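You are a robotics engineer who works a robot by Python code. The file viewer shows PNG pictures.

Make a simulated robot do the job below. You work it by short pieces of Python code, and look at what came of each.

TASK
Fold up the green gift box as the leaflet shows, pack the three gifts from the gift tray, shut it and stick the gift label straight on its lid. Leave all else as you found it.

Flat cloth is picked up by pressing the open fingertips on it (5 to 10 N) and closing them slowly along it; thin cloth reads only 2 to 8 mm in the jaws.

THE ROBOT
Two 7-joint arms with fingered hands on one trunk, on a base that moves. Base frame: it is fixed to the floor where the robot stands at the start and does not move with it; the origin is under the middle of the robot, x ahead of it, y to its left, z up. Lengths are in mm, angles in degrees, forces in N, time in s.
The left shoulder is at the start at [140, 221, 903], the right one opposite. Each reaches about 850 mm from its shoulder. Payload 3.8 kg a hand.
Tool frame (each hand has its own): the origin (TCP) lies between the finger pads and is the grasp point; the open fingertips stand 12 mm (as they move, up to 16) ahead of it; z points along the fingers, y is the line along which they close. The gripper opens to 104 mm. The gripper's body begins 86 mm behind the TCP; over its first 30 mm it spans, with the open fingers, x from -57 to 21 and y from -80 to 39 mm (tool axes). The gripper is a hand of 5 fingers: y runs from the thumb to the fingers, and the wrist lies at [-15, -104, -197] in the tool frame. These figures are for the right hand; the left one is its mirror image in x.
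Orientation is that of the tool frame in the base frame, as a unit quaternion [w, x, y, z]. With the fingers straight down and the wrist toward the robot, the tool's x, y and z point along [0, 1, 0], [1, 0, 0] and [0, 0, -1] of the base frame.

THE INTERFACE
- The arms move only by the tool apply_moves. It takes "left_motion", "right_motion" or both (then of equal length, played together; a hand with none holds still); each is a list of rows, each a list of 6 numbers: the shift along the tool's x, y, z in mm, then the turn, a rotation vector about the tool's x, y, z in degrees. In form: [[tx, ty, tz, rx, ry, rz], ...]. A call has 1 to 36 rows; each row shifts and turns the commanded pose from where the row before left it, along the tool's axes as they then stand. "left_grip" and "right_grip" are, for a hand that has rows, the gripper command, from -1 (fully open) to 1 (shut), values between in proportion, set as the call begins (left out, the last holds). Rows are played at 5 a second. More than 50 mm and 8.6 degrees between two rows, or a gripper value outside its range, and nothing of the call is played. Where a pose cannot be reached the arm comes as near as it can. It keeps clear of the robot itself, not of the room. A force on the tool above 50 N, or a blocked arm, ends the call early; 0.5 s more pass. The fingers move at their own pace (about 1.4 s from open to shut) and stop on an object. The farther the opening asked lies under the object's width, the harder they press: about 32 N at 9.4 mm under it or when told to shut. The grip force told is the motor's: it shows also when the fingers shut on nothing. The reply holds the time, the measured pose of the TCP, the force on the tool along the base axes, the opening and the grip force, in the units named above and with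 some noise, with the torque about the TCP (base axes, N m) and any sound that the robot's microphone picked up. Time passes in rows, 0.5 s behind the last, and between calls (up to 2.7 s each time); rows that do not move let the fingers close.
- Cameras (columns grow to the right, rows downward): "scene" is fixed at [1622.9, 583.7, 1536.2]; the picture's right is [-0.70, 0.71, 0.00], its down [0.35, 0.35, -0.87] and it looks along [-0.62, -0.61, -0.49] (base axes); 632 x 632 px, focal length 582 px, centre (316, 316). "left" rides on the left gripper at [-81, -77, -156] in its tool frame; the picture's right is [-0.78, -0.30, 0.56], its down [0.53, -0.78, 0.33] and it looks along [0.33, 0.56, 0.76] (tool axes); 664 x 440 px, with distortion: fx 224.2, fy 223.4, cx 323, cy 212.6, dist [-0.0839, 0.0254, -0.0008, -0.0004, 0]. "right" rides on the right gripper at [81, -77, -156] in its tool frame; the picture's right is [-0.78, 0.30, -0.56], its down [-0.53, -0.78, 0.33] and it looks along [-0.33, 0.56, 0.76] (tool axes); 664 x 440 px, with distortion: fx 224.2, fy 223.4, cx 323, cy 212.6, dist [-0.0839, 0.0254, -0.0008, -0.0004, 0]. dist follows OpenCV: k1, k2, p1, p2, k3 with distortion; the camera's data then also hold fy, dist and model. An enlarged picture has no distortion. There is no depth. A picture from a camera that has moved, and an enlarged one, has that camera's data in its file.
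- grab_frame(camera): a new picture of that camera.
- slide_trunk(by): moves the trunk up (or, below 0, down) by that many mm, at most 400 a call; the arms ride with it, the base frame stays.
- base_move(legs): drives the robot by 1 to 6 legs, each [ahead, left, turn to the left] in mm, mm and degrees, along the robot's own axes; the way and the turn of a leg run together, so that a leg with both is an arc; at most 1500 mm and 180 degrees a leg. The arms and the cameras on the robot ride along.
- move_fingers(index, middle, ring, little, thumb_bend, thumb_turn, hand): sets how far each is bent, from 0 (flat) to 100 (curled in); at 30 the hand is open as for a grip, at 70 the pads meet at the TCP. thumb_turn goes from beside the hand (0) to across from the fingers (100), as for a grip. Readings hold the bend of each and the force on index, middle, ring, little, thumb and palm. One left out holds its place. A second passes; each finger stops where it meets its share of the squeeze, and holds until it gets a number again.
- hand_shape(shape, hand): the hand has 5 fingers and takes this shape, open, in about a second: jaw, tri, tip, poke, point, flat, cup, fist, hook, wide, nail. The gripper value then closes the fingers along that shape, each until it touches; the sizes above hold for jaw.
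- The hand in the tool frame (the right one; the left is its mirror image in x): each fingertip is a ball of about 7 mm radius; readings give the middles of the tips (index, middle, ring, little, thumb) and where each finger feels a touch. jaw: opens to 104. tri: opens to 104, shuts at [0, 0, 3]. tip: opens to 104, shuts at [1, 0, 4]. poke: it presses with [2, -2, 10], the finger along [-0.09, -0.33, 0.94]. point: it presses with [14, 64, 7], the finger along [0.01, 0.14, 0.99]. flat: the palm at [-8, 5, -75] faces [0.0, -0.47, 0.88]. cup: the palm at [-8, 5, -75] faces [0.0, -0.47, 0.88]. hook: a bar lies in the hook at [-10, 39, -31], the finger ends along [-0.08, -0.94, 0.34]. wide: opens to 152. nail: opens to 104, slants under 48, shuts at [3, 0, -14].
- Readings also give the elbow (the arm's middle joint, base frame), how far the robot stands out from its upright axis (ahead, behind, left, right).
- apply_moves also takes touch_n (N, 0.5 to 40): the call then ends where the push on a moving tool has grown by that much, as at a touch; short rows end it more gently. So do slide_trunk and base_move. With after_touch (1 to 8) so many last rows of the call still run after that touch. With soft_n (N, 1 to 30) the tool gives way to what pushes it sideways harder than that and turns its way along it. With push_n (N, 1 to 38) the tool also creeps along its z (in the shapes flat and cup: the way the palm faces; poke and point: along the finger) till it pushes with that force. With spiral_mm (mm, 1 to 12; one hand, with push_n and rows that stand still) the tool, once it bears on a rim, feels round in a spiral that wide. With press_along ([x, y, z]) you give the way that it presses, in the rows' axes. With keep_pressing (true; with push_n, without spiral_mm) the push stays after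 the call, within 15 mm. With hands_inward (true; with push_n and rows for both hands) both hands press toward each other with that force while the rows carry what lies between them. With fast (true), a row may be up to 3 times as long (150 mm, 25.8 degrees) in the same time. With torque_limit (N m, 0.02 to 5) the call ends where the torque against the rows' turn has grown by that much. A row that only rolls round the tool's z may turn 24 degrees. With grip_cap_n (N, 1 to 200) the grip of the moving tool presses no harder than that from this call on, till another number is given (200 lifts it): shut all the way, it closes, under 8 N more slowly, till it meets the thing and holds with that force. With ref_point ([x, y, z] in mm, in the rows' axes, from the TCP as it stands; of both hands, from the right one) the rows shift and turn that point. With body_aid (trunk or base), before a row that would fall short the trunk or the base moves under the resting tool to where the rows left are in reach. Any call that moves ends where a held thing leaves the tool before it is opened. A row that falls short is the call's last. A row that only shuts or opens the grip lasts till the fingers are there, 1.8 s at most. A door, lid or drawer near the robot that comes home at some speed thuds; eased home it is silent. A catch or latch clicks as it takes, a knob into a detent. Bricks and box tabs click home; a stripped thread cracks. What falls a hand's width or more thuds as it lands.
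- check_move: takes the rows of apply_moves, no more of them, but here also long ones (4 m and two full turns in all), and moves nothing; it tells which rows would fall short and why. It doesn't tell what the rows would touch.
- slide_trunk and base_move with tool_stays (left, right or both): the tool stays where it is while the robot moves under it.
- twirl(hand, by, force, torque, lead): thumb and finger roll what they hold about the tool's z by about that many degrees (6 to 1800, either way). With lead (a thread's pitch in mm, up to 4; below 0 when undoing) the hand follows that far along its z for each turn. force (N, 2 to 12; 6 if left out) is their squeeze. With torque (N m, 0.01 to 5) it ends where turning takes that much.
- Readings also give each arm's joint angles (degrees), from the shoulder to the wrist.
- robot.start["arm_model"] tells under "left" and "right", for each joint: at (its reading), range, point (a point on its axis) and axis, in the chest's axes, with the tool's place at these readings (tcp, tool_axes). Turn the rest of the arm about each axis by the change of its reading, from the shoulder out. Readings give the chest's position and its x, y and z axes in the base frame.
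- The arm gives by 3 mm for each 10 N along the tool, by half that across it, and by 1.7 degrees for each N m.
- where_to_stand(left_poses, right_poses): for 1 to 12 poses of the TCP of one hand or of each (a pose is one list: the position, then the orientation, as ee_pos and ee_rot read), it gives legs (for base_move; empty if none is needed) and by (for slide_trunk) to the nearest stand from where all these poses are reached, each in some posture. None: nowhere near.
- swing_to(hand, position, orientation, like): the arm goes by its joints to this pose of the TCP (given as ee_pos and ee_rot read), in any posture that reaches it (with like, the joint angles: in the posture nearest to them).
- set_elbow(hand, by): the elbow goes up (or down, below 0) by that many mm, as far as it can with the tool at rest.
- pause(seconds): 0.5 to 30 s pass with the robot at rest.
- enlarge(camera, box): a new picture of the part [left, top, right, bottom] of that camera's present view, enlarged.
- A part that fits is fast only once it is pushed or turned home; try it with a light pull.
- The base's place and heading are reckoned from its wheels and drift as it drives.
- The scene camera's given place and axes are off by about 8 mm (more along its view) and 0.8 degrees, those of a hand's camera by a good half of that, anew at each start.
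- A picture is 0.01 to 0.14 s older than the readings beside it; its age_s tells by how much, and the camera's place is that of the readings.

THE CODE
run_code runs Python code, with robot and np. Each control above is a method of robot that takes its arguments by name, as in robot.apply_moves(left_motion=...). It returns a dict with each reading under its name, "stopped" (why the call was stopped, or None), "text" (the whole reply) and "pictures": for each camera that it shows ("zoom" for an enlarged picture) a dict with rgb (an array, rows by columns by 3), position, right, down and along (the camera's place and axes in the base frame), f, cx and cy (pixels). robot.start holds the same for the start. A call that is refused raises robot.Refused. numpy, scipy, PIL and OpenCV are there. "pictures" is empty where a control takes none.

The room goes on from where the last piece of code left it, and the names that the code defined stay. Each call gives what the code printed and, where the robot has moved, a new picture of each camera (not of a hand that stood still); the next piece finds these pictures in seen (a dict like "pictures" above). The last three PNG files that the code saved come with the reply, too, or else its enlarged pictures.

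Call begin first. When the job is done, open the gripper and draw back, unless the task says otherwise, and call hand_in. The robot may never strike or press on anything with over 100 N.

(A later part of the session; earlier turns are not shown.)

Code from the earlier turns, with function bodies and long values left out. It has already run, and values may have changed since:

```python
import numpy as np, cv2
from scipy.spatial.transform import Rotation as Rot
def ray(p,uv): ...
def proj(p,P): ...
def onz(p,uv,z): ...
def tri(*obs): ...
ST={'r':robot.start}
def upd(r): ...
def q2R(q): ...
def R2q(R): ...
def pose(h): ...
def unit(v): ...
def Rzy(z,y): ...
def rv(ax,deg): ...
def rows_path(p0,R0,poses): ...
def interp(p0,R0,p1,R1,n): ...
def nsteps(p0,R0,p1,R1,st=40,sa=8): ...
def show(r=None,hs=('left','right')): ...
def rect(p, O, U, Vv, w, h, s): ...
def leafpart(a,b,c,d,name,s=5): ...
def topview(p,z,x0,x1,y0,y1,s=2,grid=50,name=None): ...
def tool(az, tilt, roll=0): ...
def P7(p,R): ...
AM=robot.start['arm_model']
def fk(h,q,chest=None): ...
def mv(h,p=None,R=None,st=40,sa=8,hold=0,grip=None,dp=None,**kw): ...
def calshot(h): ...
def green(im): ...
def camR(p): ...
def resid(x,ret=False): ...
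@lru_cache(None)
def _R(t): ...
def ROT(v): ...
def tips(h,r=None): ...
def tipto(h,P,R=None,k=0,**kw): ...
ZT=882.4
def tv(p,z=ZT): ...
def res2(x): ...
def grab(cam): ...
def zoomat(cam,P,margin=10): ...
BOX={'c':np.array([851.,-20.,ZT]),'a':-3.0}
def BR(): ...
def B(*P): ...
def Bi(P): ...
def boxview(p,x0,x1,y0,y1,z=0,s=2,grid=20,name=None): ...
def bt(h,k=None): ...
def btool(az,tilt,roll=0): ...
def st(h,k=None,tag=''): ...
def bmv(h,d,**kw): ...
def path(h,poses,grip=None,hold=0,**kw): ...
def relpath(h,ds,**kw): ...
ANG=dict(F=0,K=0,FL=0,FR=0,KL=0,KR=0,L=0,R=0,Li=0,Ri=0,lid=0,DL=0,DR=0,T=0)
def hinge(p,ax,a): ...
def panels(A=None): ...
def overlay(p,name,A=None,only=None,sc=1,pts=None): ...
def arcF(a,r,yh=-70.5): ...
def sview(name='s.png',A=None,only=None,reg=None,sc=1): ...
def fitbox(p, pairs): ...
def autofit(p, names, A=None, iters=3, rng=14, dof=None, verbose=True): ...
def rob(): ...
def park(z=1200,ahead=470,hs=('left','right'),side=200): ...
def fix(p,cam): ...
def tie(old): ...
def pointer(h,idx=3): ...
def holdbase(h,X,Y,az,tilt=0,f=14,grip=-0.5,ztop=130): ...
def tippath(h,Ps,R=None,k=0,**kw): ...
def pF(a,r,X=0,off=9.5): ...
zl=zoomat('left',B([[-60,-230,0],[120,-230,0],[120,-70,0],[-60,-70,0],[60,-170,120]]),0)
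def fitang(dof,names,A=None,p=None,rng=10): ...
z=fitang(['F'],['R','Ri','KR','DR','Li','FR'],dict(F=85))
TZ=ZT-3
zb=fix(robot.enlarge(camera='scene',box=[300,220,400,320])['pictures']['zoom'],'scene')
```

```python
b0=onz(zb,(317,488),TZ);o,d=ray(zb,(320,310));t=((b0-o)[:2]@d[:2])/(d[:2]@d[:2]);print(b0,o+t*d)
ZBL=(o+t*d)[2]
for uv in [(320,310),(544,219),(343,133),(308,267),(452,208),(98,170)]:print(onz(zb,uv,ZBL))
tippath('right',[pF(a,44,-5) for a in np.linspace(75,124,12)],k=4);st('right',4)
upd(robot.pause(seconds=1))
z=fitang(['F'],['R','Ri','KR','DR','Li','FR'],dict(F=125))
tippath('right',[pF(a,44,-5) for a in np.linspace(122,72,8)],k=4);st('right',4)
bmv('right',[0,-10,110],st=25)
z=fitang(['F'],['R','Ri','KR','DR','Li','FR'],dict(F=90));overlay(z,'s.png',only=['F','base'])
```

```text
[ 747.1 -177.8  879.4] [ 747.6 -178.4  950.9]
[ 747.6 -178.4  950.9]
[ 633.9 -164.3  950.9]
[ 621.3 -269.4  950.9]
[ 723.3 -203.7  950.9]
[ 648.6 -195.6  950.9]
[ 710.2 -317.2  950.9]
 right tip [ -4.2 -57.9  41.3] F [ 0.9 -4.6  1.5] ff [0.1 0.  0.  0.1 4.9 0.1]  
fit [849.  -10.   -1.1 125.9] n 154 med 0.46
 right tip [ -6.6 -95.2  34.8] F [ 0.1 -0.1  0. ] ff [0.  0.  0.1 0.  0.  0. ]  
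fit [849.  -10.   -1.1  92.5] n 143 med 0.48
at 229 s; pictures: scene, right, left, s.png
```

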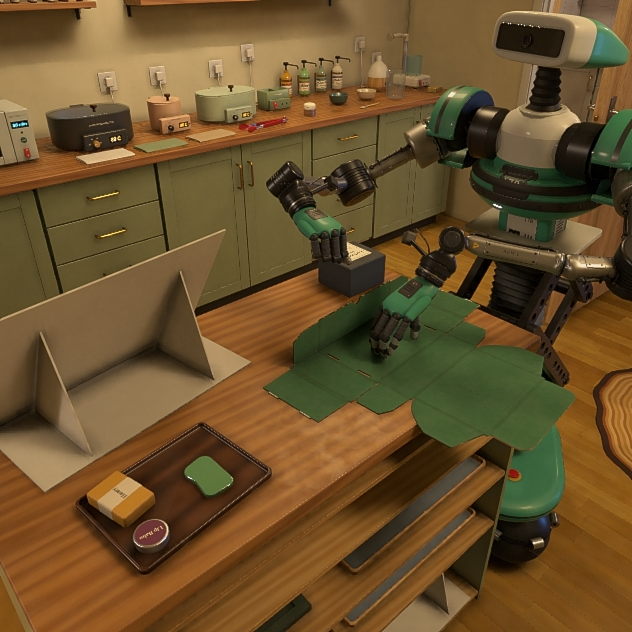

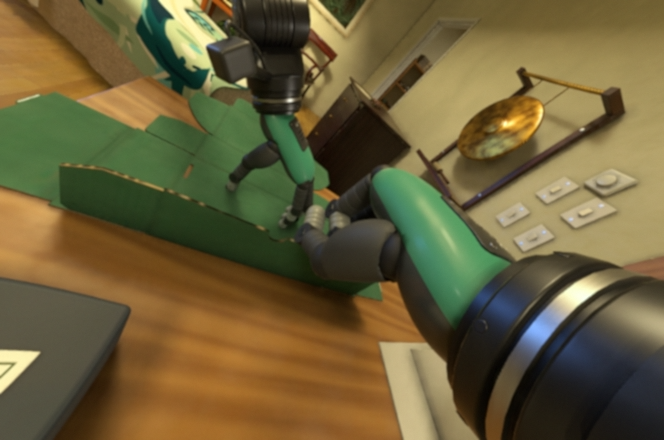

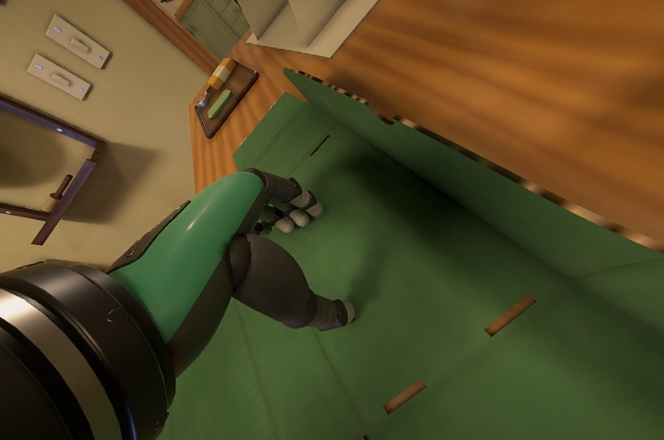

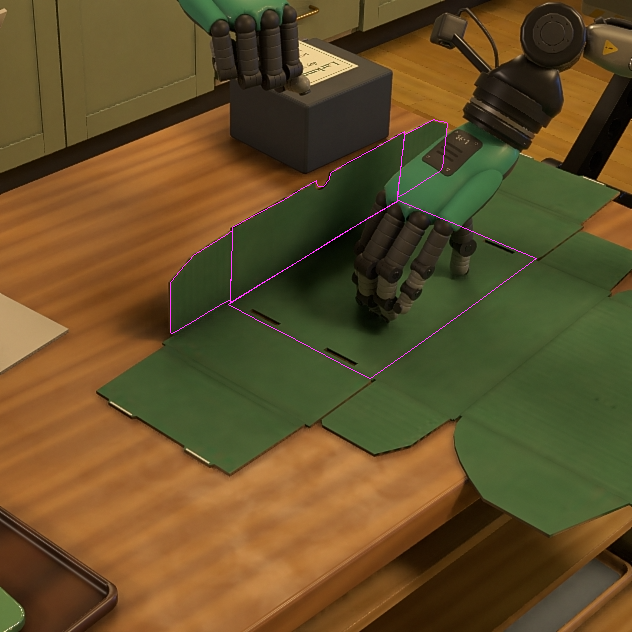

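```python
bmv('left',[0,0,130],st=30)
mv('left',B(-120,250,200),btool(-30,15))
holdbase('right',-15,-62,88,-3,f=15,grip=0.0,ztop=140);print(bt('right'))
zl=zoomat('left',B([[-280,100,0],[280,100,0],[170,360,0],[-280,360,0],[0,-100,60]]),0)
boxview(zl,-300,250,60,380,-3,1.5,20,'top0.png')
upd(robot.hand_shape(shape='flat',hand='left'));upd(robot.pause(seconds=1));print(ST['r']['left_fingertips'])
p0,R0=pose('left');Rl=btool(-30,53);t=np.array(ST['r']['left_fingertips'][1])
print(robot.check_move(left_motion=rows_path(p0,R0,[(B(-230,340,100)-Rl@t,Rl),(B(-230,340,-30)-Rl@t,Rl),(B(-60,255,-30)-Rl@t,Rl)]))['text'])
```

```text
right tip [[-21.4, -29.1, 7.3], [-17.4, -94.5, 10.7]] F [-0.8 -2.1 15.7] ff [11.4  4.   0.1  0.   0.1  0.1]  
[[-21.4 -29.1   7.3]
 [ -4.6 -29.8   7.6]
 [ 12.6 -27.7  12.3]
 [ 26.4 -25.9  23.7]
 [-17.4 -94.5  10.7]]
[[-11.2, 92.5, -20.5], [11.2, 106.5, -20.1], [33.4, 98.4, -24.7], [54.7, 72.4, -32.0], [-39.5, 56.7, -47.4]]
left hand would fall short: row 1, 2, 3 (row 1: joint 4 at its end (1 is at the shoulder); short by 217.0 mm and 30.0 degrees; another posture of the arm reaches the last pose; with body_aid the robot looks for a place from which the rows are in reach)
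left fingertips at the last pose, as now bent (base frame): [[775.0, 232.0, 842.0], [795.0, 247.0, 853.0], [799.0, 270.0, 848.0], [791.0, 299.0, 832.0], [724.0, 230.0, 829.0]]
at 242 s; pictures: scene, right, left, top0.png
```

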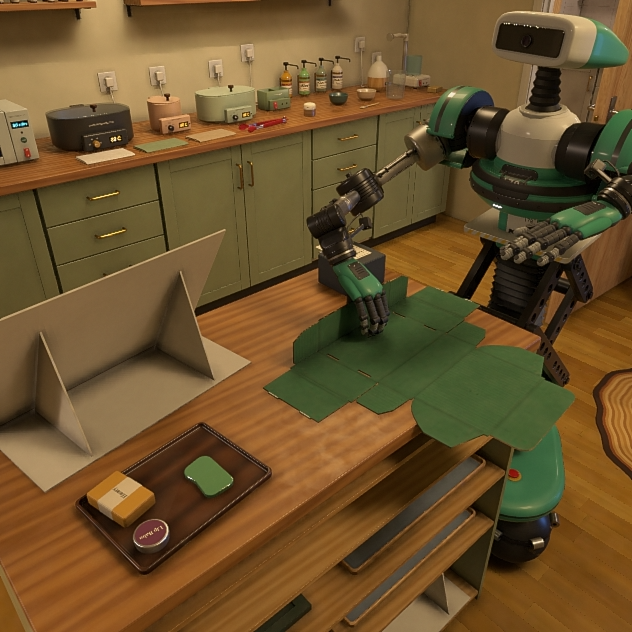

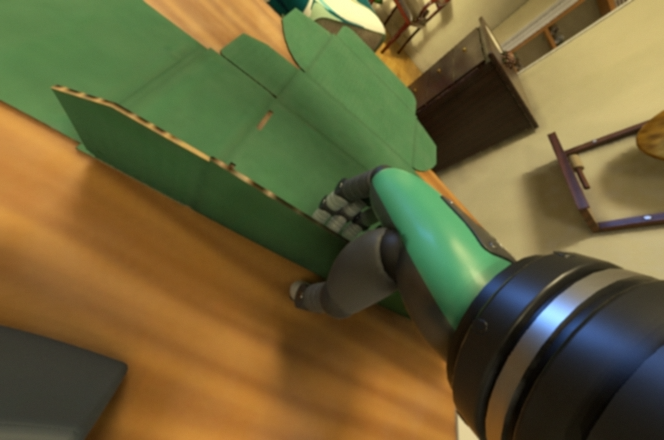

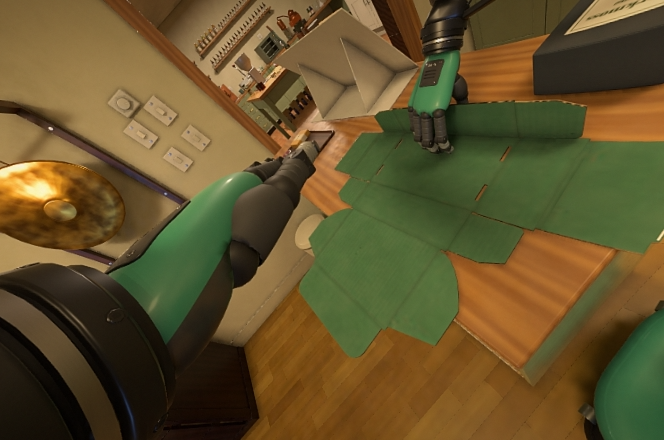

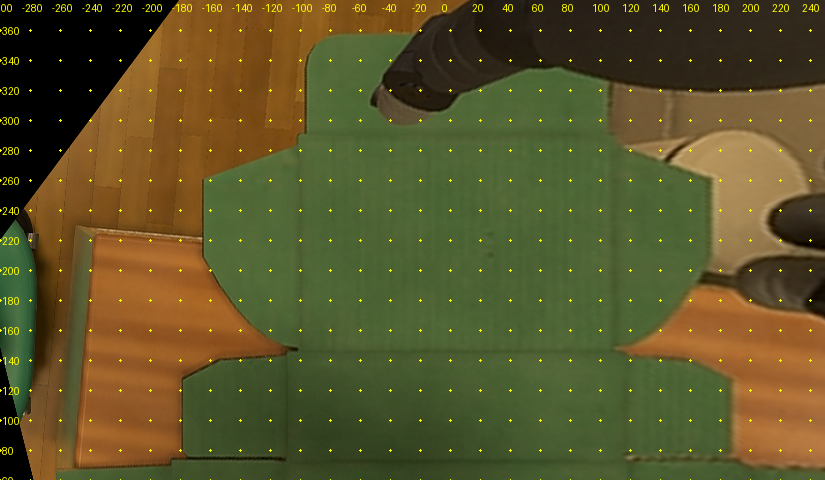

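```python
def chk(h,poses,k=None):
    p0,R0=pose(h)
    if k is not None:
        t=np.array(ST['r'][h+'_fingertips'][k]);poses=[(B(P)-R@t,R) for P,R in poses]
    print(robot.check_move(**{h+'_motion':rows_path(p0,R0,poses)})['text'].split('\n')[0])
print(ST['r']['left_joint angles'],ST['r']['left_elbow'])
for az,tl in [(-55,53),(-45,50),(-65,50),(-55,45)]:
    Rl=btool(az,tl)
    chk('left',[((-120,390,150),btool(az,25)),((-120,390,-30),Rl),((-50,245,-30),Rl),((-40,190,80),btool(az,35)),((-20,110,95),btool(az,20))],k=1)
```

```text
[63.3, 99.8, -47.5, 136.7, 87.5, -42.7, 17.4] [353.4, 533.5, 1219.8]
left hand would fall short: row 2, 3, 4, 5 (row 2: joint 1, 2, 3 at its end (1 is at the shoulder); short by 77.0 mm and 10.0 degrees; another posture of the arm reaches the last pose; with body_aid the robot looks for a place from which the rows are in reach)
left hand would fall short: row 2, 3, 4, 5 (row 2: joint 2, 3 at its end (1 is at the shoulder); short by 61.0 mm and 7.0 degrees; another posture of the arm reaches the last pose; with body_aid the robot looks for a place from which the rows are in reach)
left hand would fall short: row 2, 3, 4, 5 (row 2: joint 3, 5 at its end (1 is at the shoulder); short by 144.0 mm and 17.0 degrees; another posture of the arm reaches the last pose; with body_aid the robot looks for a place from which the rows are in reach)
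left hand would fall short: row 2, 3, 4, 5 (row 2: joint 1, 2, 3 at its end (1 is at the shoulder); short by 53.0 mm and 5.0 degrees; another posture of the arm reaches the last pose; with body_aid the robot looks for a place from which the rows are in reach)
at 242 s; pictures: scene
```

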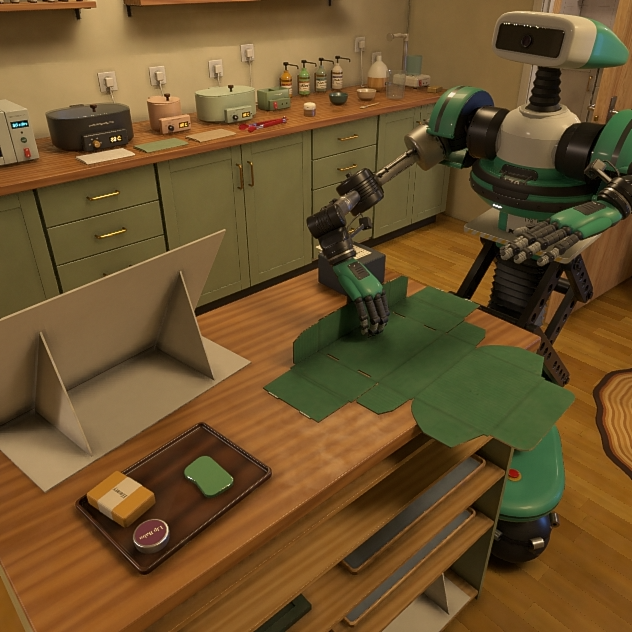

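```python
r=upd(robot.set_elbow(hand='left',by=-220));print(r['left_joint angles'],r['left_elbow'],r['stopped'])
for az,tl in [(-55,53),(-45,50)]:
    Rl=btool(az,tl)
    chk('left',[((-120,390,150),btool(az,25)),((-120,390,-30),Rl),((-50,245,-30),Rl),((-40,190,80),btool(az,35)),((-20,110,95),btool(az,20))],k=1)
st('right')
```

```text
[165.3, 102.5, -143.9, 136.7, 80.2, -58.4, 15.2] [373.1, 531.1, 1135.0] None
left hand would fall short: row 2, 3, 4, 5 (row 2: joint 1, 2, 3 at its end (1 is at the shoulder); short by 77.0 mm and 10.0 degrees; another posture of the arm reaches the last pose; with body_aid the robot looks for a place from which the rows are in reach)
left hand would fall short: row 2, 3, 4, 5 (row 2: joint 2, 3 at its end (1 is at the shoulder); short by 61.0 mm and 7.0 degrees; another posture of the arm reaches the last pose; with body_aid the robot looks for a place from which the rows are in reach)
 right tip [[-19.7, -26.5, 9.0], [-16.8, -93.7, 11.9]] F [ 1.1 -0.5 16. ] ff [12.5  3.4  0.1  0.   0.1  0. ]
at 245 s; pictures: scene
```

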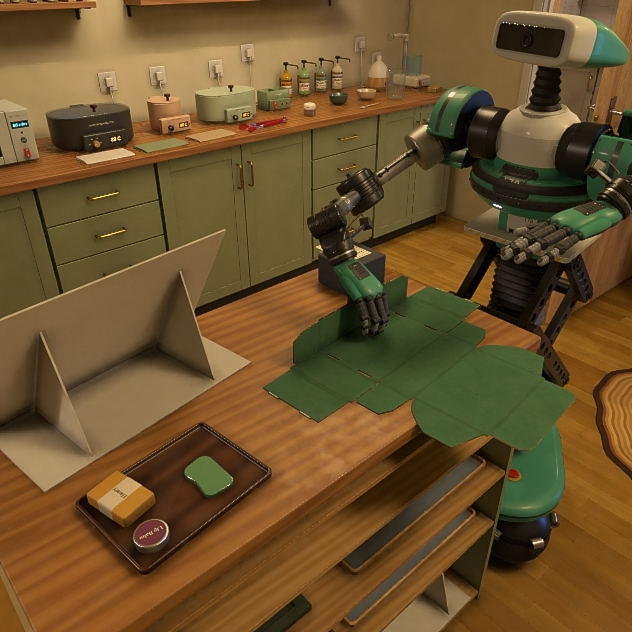

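```python
QN=np.array([50,30,-35,85,70,-60,0.])
def ik(h,p,R,q0=None,qn=QN,wn=0.02,it=150):
    lim=np.array(AM[h]['range']);q=np.array(qn if q0 is None else q0,float)
    for i in range(it):
        t,Rt,pts,ax=fk(h,q)
        e=np.r_[(np.array(p)-t)/200,Rot.from_matrix(R@Rt.T).as_rotvec()]
        J=np.vstack([np.cross(ax,t-pts).T/200,ax.T])
        Jp=J.T@np.linalg.inv(J@J.T+1e-3*np.eye(6))
        w=np.array([1,1.5,1,0,.3,.3,.1])
        dq=Jp@e+(np.eye(7)-Jp@J)@(wn*w*np.radians(qn-q))*(i<it-15)*5
        dq*=min(1,0.2/(np.abs(dq).max()+1e-9))
        q=np.clip(q+np.degrees(dq),lim[:,0]+1,lim[:,1]-1)
    t,Rt,pts,ax=fk(h,q)
    return q,np.linalg.norm(t-p),np.degrees(Rot.from_matrix(R@Rt.T).magnitude()),pts
def ikshow(h,poses,k=None):
    q=None
    for P,R in poses:
        p=B(P)-(R@np.array(ST['r'][h+'_fingertips'][k]) if k is not None else 0)
        q,e,a,pts=ik(h,p,R,q,it=80);print(np.round(q),'err %.0f %.0f'%(e,a),'elbow',pts[3].round(),'wrist',pts[5].round())
az=-55;Rl=btool(az,50)
ikshow('left',[((-120,390,150),btool(az,25)),((-120,390,-30),Rl),((-50,245,-30),Rl),((-40,190,80),btool(az,35)),((-20,110,95),btool(az,20))],k=1)
```

```text
[   8.   29.   53.   99.   88. -112.  -63.] err 0 0 elbow [386. 402. 946.] wrist [ 591.  605. 1104.]
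[  -1.   42.    9.   51.  139.  -87. -118.] err 0 0 elbow [362. 442. 975.] wrist [588. 610. 805.]
[   1.   34.   -0.   70.  134.  -65. -112.] err 0 0 elbow [364. 406. 946.] wrist [655. 463. 805.]
[ -5.  31.  15. 108.  95. -62. -65.] err 0 0 elbow [337. 400. 942.] wrist [663. 411. 987.]
[  9.  44.  -4. 118.  76. -60. -32.] err 0 0 elbow [399. 441. 980.] wrist [ 690.  317. 1072.]
at 245 s; pictures: none, as the robot has not moved
```

```python
def swing(h,p,R,q0=None,qn=QN):
    q,e,a,pts=ik(h,p,R,q0,qn)
    print('swing like',q.round(),e.round(),pts[3].round())
    r=upd(robot.swing_to(hand=h,position=[float(a) for a in p],orientation=R2q(R),like=[float(a) for a in q]));print(r[h+'_joint angles'],r[h+'_elbow'],r['stopped']);return r
Rs=btool(-55,40);t=np.array(ST['r']['left_fingertips'][1])
swing('left',B(-100,360,230)-Rs@t,Rs,q0=[15,40,0,100,100,-80,-60])
Rl=btool(-55,50)
chk('left',[((-120,390,100),Rl),((-120,390,-30),Rl),((-50,245,-30),Rl),((-40,190,80),btool(az,35)),((-20,110,95),btool(az,20))],k=1);st('right')
```

```text
swing like [  11.   27.   50.  102.   99. -103.  -55.] 0.0 [398. 392. 942.]
[-22.9, 51.2, 46.6, 102.7, 129.2, -74.3, -67.9] [301.4, 486.9, 1036.0] None
every row is in reach
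 right tip [[-19.2, -26.9, 8.8], [-16.2, -94.1, 11.9]] F [ 1.4  0.  14.3] ff [6.1 8.7 0.  0.  0.  0. ]
at 252 s; pictures: scene, left
```

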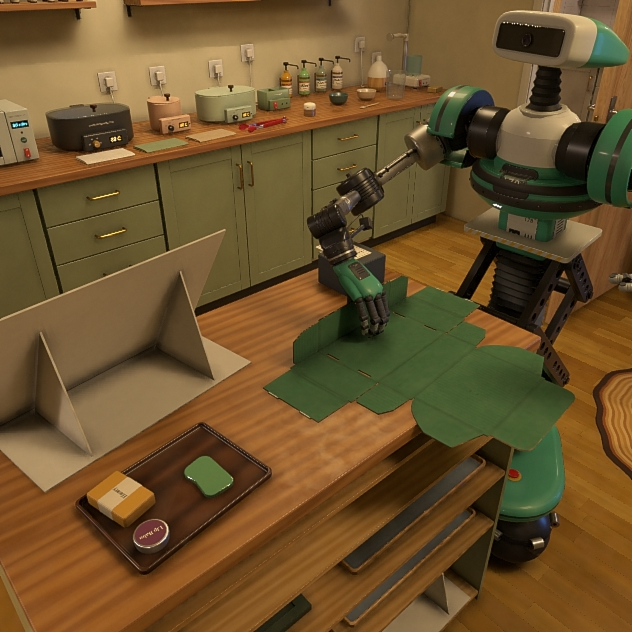

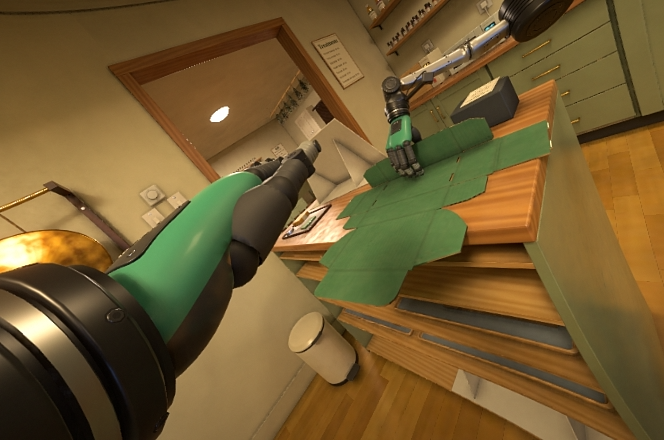

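```python
tipto('left',B(-120,395,100),Rl,k=1);tipto('left',B(-120,395,-32),Rl,k=1,st=25);st('left',1)
tipto('left',B(-45,245,-32),Rl,k=1,st=15,touch_n=4);st('left',1)
def pK(a,r,X=0,off=9.5):
    a=np.radians(a)-np.arcsin(off/r);return np.array([X,73.2+r*np.cos(a),-1.5+r*np.sin(a)])
A_=np.linspace(-4,40,16)
tippath('left',[pK(a,np.interp(a,[0,10,20,40],[171,168,152,122]),-45+max(a,0)*0.4) for a in A_],[btool(-55,np.interp(a,[0,15,40],[50,48,34])) for a in A_],k=1);st('left',1);st('right')
REG2=[[-200,-160,0],[280,-160,0],[280,100,0],[-200,100,100],[170,330,150],[0,100,290]]
z=sview('s.png',dict(K=40),['K','lid','T','D','base'],reg=REG2)
```

```text
left tip [-120.7  395.1  -32.1] F [ 0.3 -0.8  0.4] ff [0.1 0.  0.1 0.1 0.1 0. ]  
 left tip [-49.1 244.8 -35.4] F [0.6 0.2 0.9] ff [0.  0.1 0.  0.  0.1 0. ]  
 left tip [-25.1 172.5  66.9] F [ 0.3  2.4 -0.8] ff [0.1 2.5 0.  0.1 0.1 0.1]  
 right tip [[-19.8, -27.1, 9.1], [-15.9, -93.6, 12.1]] F [-0.2  1.5 15.4] ff [8.2 6.9 0.  0.  0.  0. ]
at 267 s; pictures: scene, left, s.png
```

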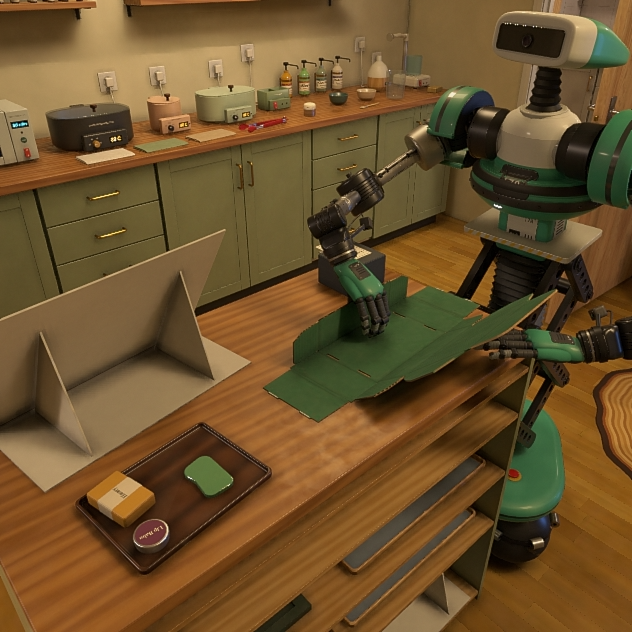

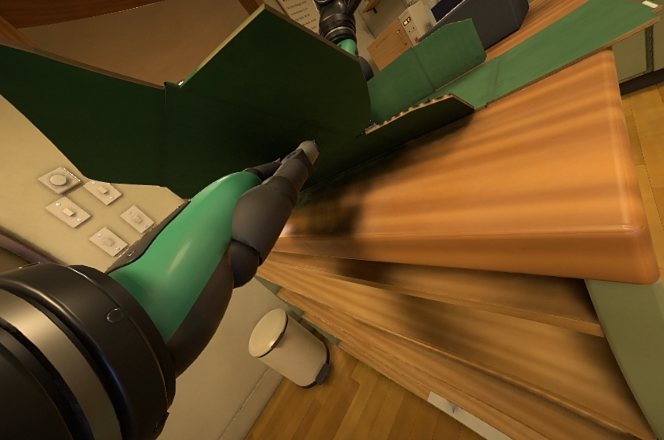

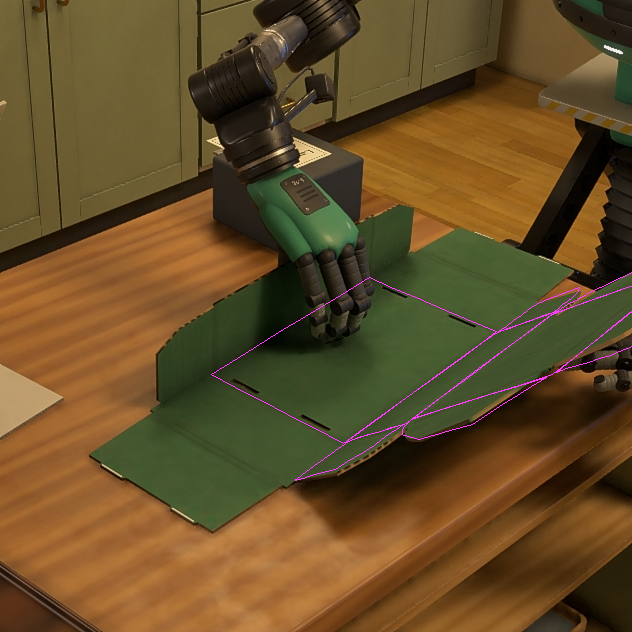

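```python
A_=np.linspace(42,96,20)
tippath('left',[pK(a,np.interp(a,[40,60,80,96],[122,95,72,62]),-25+(a-40)*0.3) for a in A_],[btool(np.interp(a,[40,96],[-55,-65]),np.interp(a,[40,96],[34,12])) for a in A_],k=1);st('left',1);st('right')
REG2=[[-200,-160,0],[280,-160,0],[280,100,0],[-200,100,100],[170,250,150],[-100,100,290]]
z=sview('s0.png',dict(K=94),['K','lid','T','D','base'],reg=REG2)
bmv('left',[0,120,0],st=12);st('left',1)
z=sview(None,reg=REG2);overlay(z,'s.png',dict(K=62),['K','lid','T','D','base'])
```

```text
left tip [-16.   69.7  70.4] F [-4.4  2.1  3.2] ff [0.  9.5 0.  0.1 0.  0. ]  
 right tip [[-19.6, -26.6, 8.5], [-17.1, -95.0, 11.5]] F [ 0.8 -0.5 14.3] ff [10.2  4.1  0.1  0.1  0.   0.1]  
 left tip [-12.2 194.3  64.6] F [ 1.2  0.3 -0.8] ff [0.  0.1 0.1 0.  0.  0.1]
at 274 s; pictures: scene, left, s0.png, s.png
```

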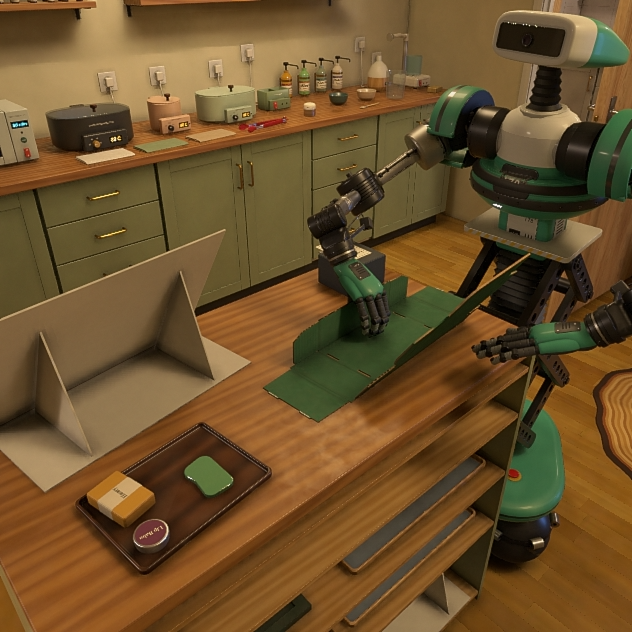

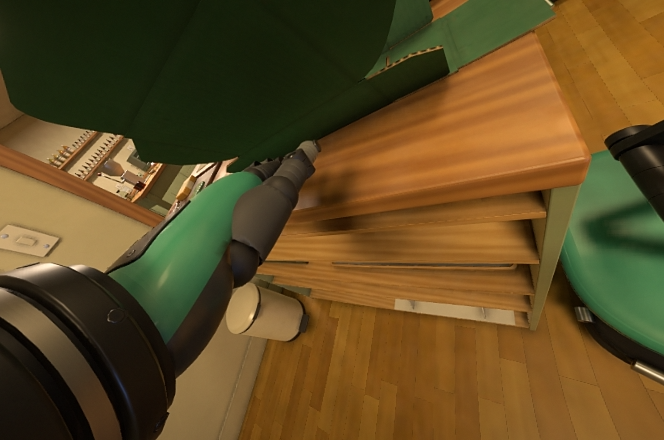

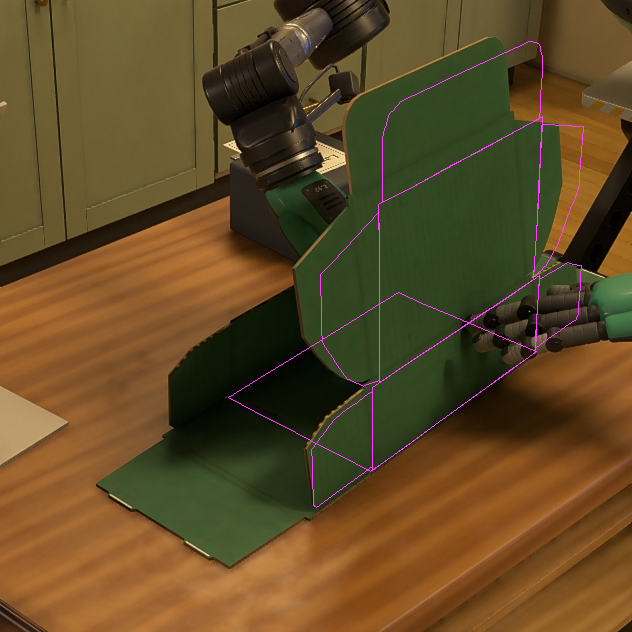

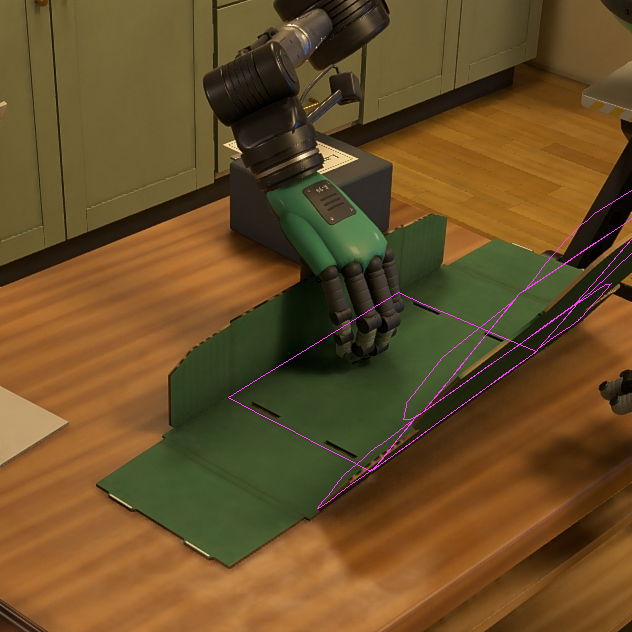

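```python
upd(robot.hand_shape(shape='fist',hand='left'));upd(robot.pause(seconds=2));print(ST['r']['left_fingertips'])
Rk=btool(-75,20)
chk('left',[((-5,165,32),Rk),(pK(90,44,-5),Rk),(pK(124,44,-5),Rk)],k=4)
tipto('left',B(-5,165,32),Rk,k=4,st=15);st('left',4)
tippath('left',[np.array([-5,140,30]),np.array([-5,125,30])]+[pK(a,44,-5) for a in np.linspace(58,112,14)],k=4);st('left',4);st('right')
REG2=[[-200,-160,0],[280,-160,0],[280,100,0],[-200,100,100],[170,150,150],[-100,0,290]]
z=sview(None,reg=REG2);overlay(z,'s.png',dict(K=113,lid=3),['K','lid','T','D','base'])
```

```text
[[-6.4, -6.0, -57.2], [10.1, -7.1, -57.4], [25.1, -8.9, -63.3], [37.3, -9.7, -67.0], [-20.3, 17.5, -18.9]]
every row is in reach
 left tip [ -2.3 164.5  30.7] F [-0.5 -0.1  1.2] ff [0. 0. 0. 0. 0. 0.]  
 left tip [-7.5 67.7 44.3] F [-0.2  4.1  1. ] ff [0.  0.1 0.  0.1 4.6 0. ]  
 right tip [[-20.9, -26.7, 8.2], [-17.2, -93.7, 10.7]] F [ 1.1  0.3 16. ] ff [10.3  5.   0.   0.1  0.1  0. ]
at 283 s; pictures: scene, left, s.png
```

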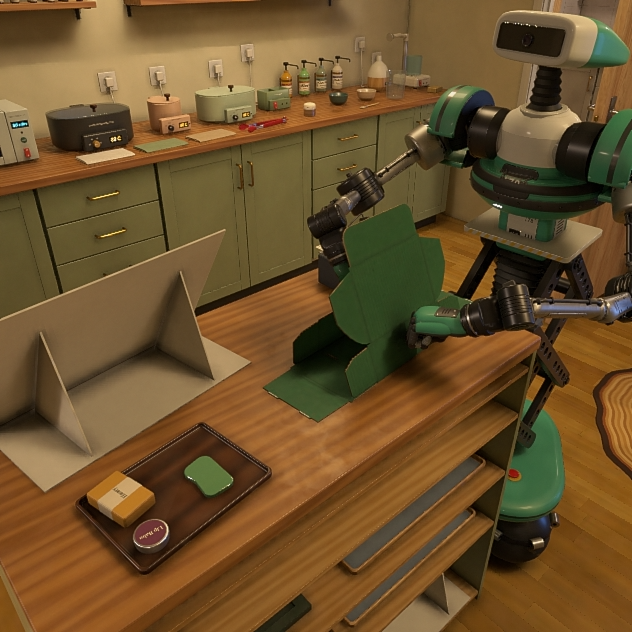

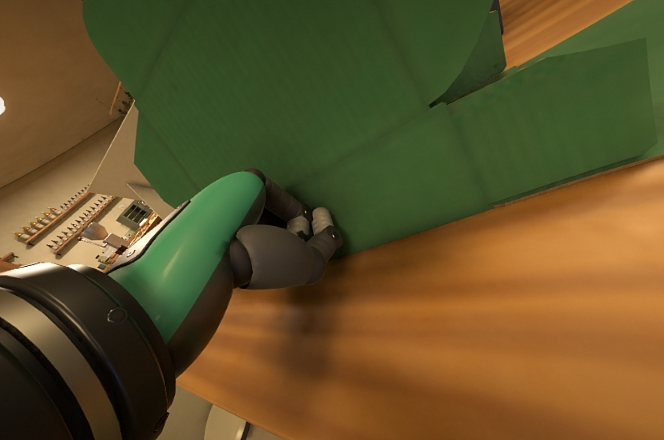

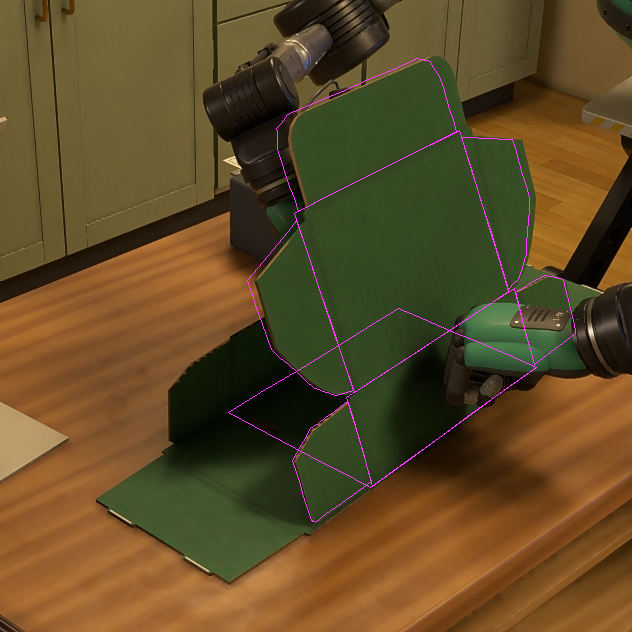

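```python
relpath('left',[pK(a,44)-pK(112,44) for a in np.linspace(114,124,5)]);st('left',4);upd(robot.pause(seconds=1))
z=fitang(['K','lid'],['R','Ri','KR','DR','FR'],dict(K=124,lid=2),p=sview(None,reg=REG2))
relpath('left',[pK(a,44)-pK(124,44) for a in np.linspace(120,70,12)]);bmv('left',[0,60,30],st=15);st('left',4);upd(robot.pause(seconds=1))
z=fitang(['K','lid'],['R','Ri','KR','DR','FR'],dict(K=90,lid=2),p=sview(None,reg=REG2));overlay(z,'s.png')
```

```text
left tip [-7.2 59.6 43.9] F [0.6 4.7 0.7] ff [0.1 0.  0.1 0.1 4.8 0. ]  
fit [848.8  -9.6  -1.4 123.9  -1.8] n 88 med 0.46
 left tip [ -8.3 157.1  68.8] F [ 0.4 -1.1  0. ] ff [0.  0.  0.  0.  0.  0.1]  
fit [848.4 -10.3  -1.2  85.8  11.6] n 109 med 0.68
at 291 s; pictures: scene, left, s.png
```

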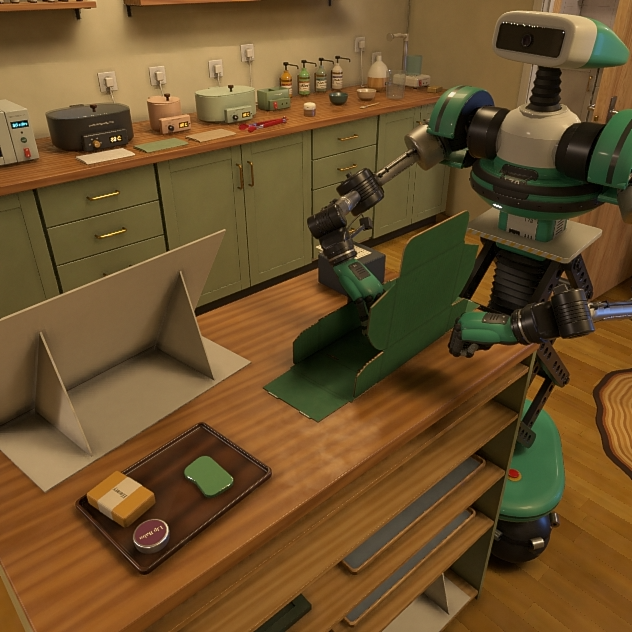

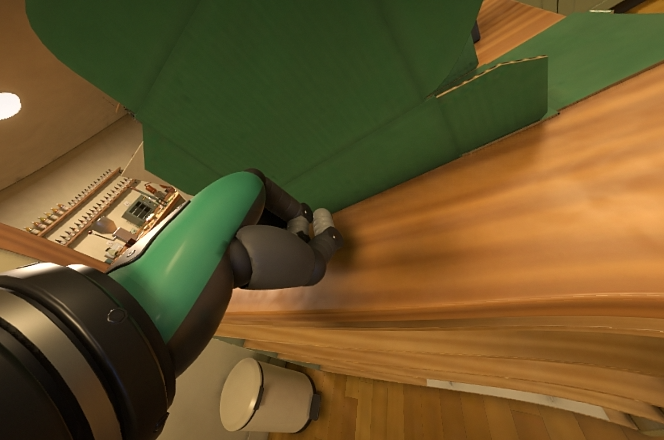

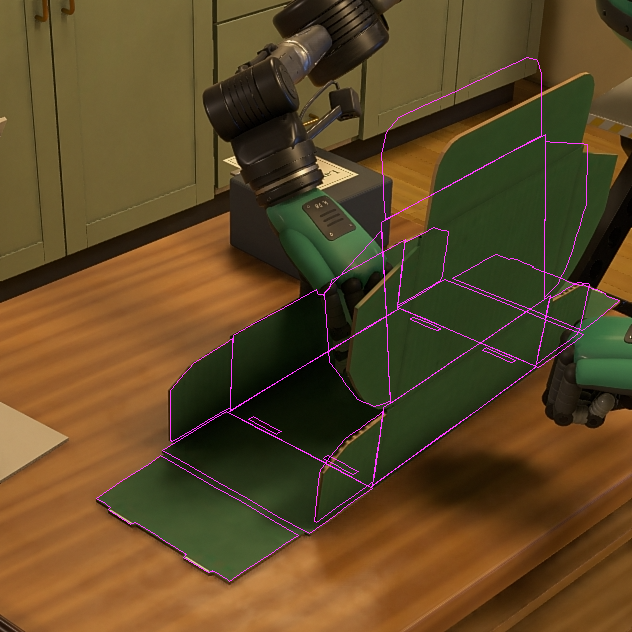

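```python
def gfit(p,names,dof,A=None,rng=8,it=4): autofit(p,names,A=A,dof=dof,iters=it,rng=rng)
gfit(z,['R','Ri','KR','DR','FR','T'],['K','lid','T'],dict(K=85,lid=-2,T=0),rng=12,it=6);overlay(z,'s0.png')
tippath('left',[np.array([-5,115,38])]+[pK(a,44,-5) for a in np.linspace(80,129,12)],k=4);st('left',4);upd(robot.pause(seconds=1));st('right')
z=sview(None,reg=REG2);gfit(z,['R','Ri','KR','DR','FR'],['K','lid'],dict(K=128,lid=0));overlay(z,'s1.png')
relpath('left',[pK(a,44)-pK(129,44) for a in np.linspace(125,70,12)]);bmv('left',[0,60,30],st=15);st('left',4);upd(robot.pause(seconds=1))
z=sview(None,reg=REG2);gfit(z,['R','Ri','KR','DR','FR','T'],['K','lid','T'],dict(K=90,lid=-1,T=0),rng=12,it=6);overlay(z,'s.png')
```

```text
fit [848.5 -10.7  -1.1  85.3  -1.8   0.4] n 163 med 0.57
 left tip [-4.2 54.2 39. ] F [0.1 5.  1.9] ff [0.  0.  0.1 0.1 4.6 0. ]  
 right tip [[-20.3, -26.4, 9.0], [-16.6, -93.4, 11.5]] F [ 0.8 -0.3 14.9] ff [8.4 6.7 0.1 0.  0.  0. ]  
fit [848.6 -10.1  -1.3 129.8   2. ] n 91 med 0.51
 left tip [ -3.  156.   63.7] F [-0.6 -0.8 -0.5] ff [0.  0.  0.1 0.1 0.  0. ]  
fit [848.7 -10.   -1.3  98.7  -4.   -0. ] n 99 med 0.49
at 300 s; pictures: scene, left, s0.png, s1.png, s.png
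```

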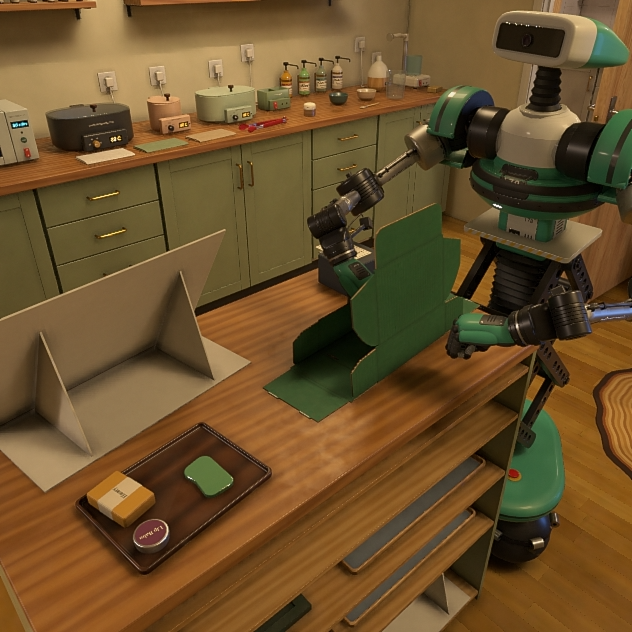

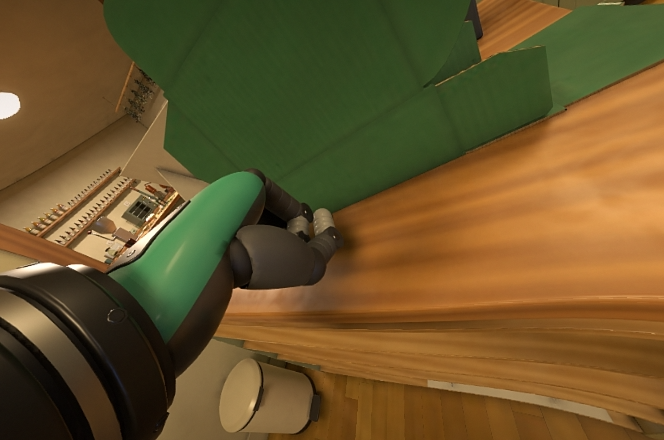

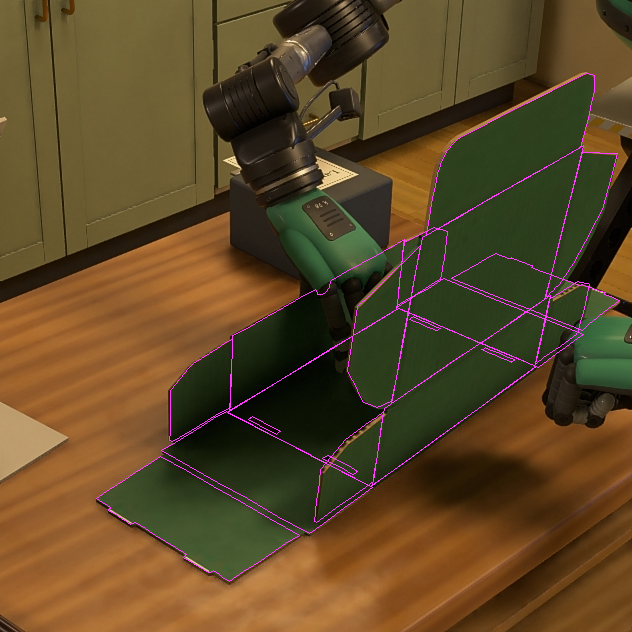

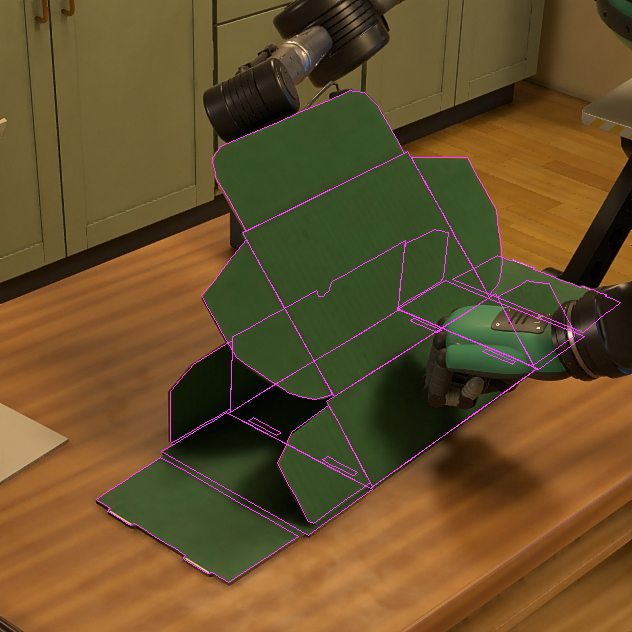

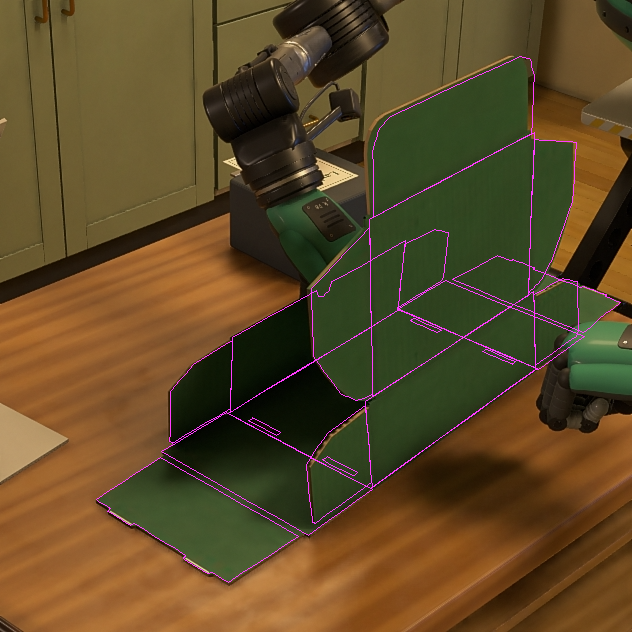

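```python
ANG.update(K=97,lid=-1.5,T=0)
bmv('left',[-80,110,120],st=30)
mv('left',[700,380,1200],tool(-25,10));print(ST['r']['left_joint angles'],ST['r']['left_elbow'])
bmv('right',[0,0,14],st=5)
mv('right',B(-8,-72.5,28),btool(90,0),st=5)
r=mv('right',grip=1,hold=6,grip_cap_n=12);st('right');print(r['right_opening'],bt('right'))
z=sview(None,reg=REG2);overlay(z,'s.png')
```

```text
[11.0, 71.7, 44.0, 119.0, 94.0, -94.7, 2.8] [393.7, 526.4, 1121.5]
 right tip [[-14.7, -71.0, 23.4], [-9.3, -83.5, 25.1]] F [-0.1 -0.8  1.5] ff [ 7.1  1.9  1.9  0.4 11.6  0. ]  
0.0 [[-14.7 -71.   23.4]
 [  1.4 -70.2  24.8]
 [ 18.7 -71.3  26. ]
 [ 34.1 -72.7  39.9]
 [ -9.3 -83.5  25.1]]
at 310 s; pictures: scene, right, left, s.png
```

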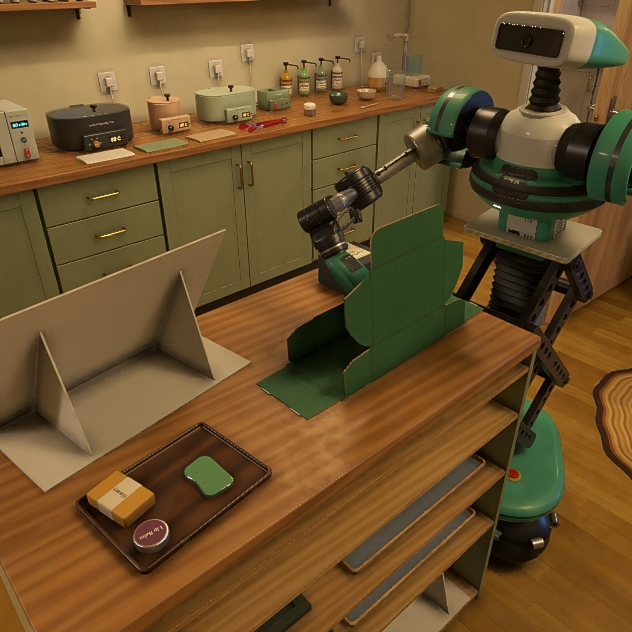

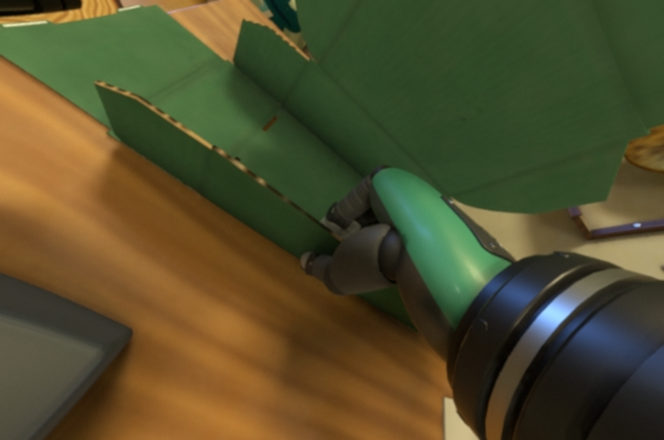

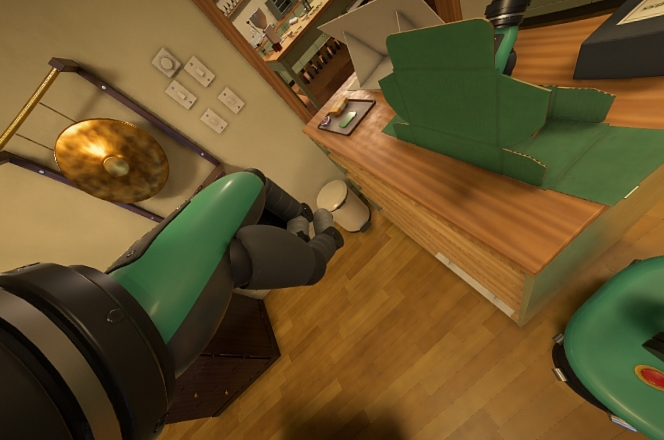

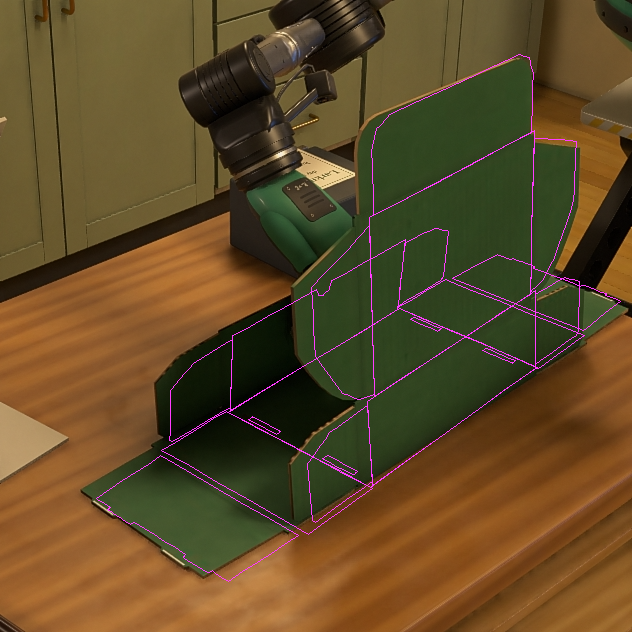

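```python
BOX['a']-=3;BOX['c']=B(2,-4,0)
gfit(z,['R','Ri','KR','DR','FR','T'],['K','F'],rng=14,it=6)
def carry(h,targets,n=12,**kw):
    p0,R0=pose(h);c0=BOX['c'].copy();a0=BOX['a'];poses=[];c1,a1=c0,a0
    for (x,y,a) in targets:
        c2=np.array([x,y,ZT]);m=int(max(np.linalg.norm(c2-c1)/10,abs(a-a1)/4,2))
        for k in range(1,m+1):
            c=c1+(c2-c1)*k/m;aa=a1+(a-a1)*k/m;D=rv([0,0,1],aa-a0);poses.append((c+D@(p0-c0),D@R0))
        c1,a1=c2,a
    r=path(h,poses,**kw);BOX['c']=c1;BOX['a']=a1;return r
carry('right',[(842,52,-12),(840,60,-50)]);st('right')
REG3=[[-270,-75,0],[270,-75,0],[270,75,0],[-270,75,0],[100,60,290],[-100,60,290]]
z=sview(None,reg=REG3);overlay(z,'s0.png')
```

```text
fit [853.2 -12.5  -4.6  96.8  89.5] n 135 med 0.47
 right tip [[-16.9, -67.5, 24.3], [-10.0, -80.2, 25.4]] F [0.2 0.4 1.6] ff [ 7.2  1.8  2.4  0.9 12.5  0.1]
at 314 s; pictures: scene, right, s0.png
```

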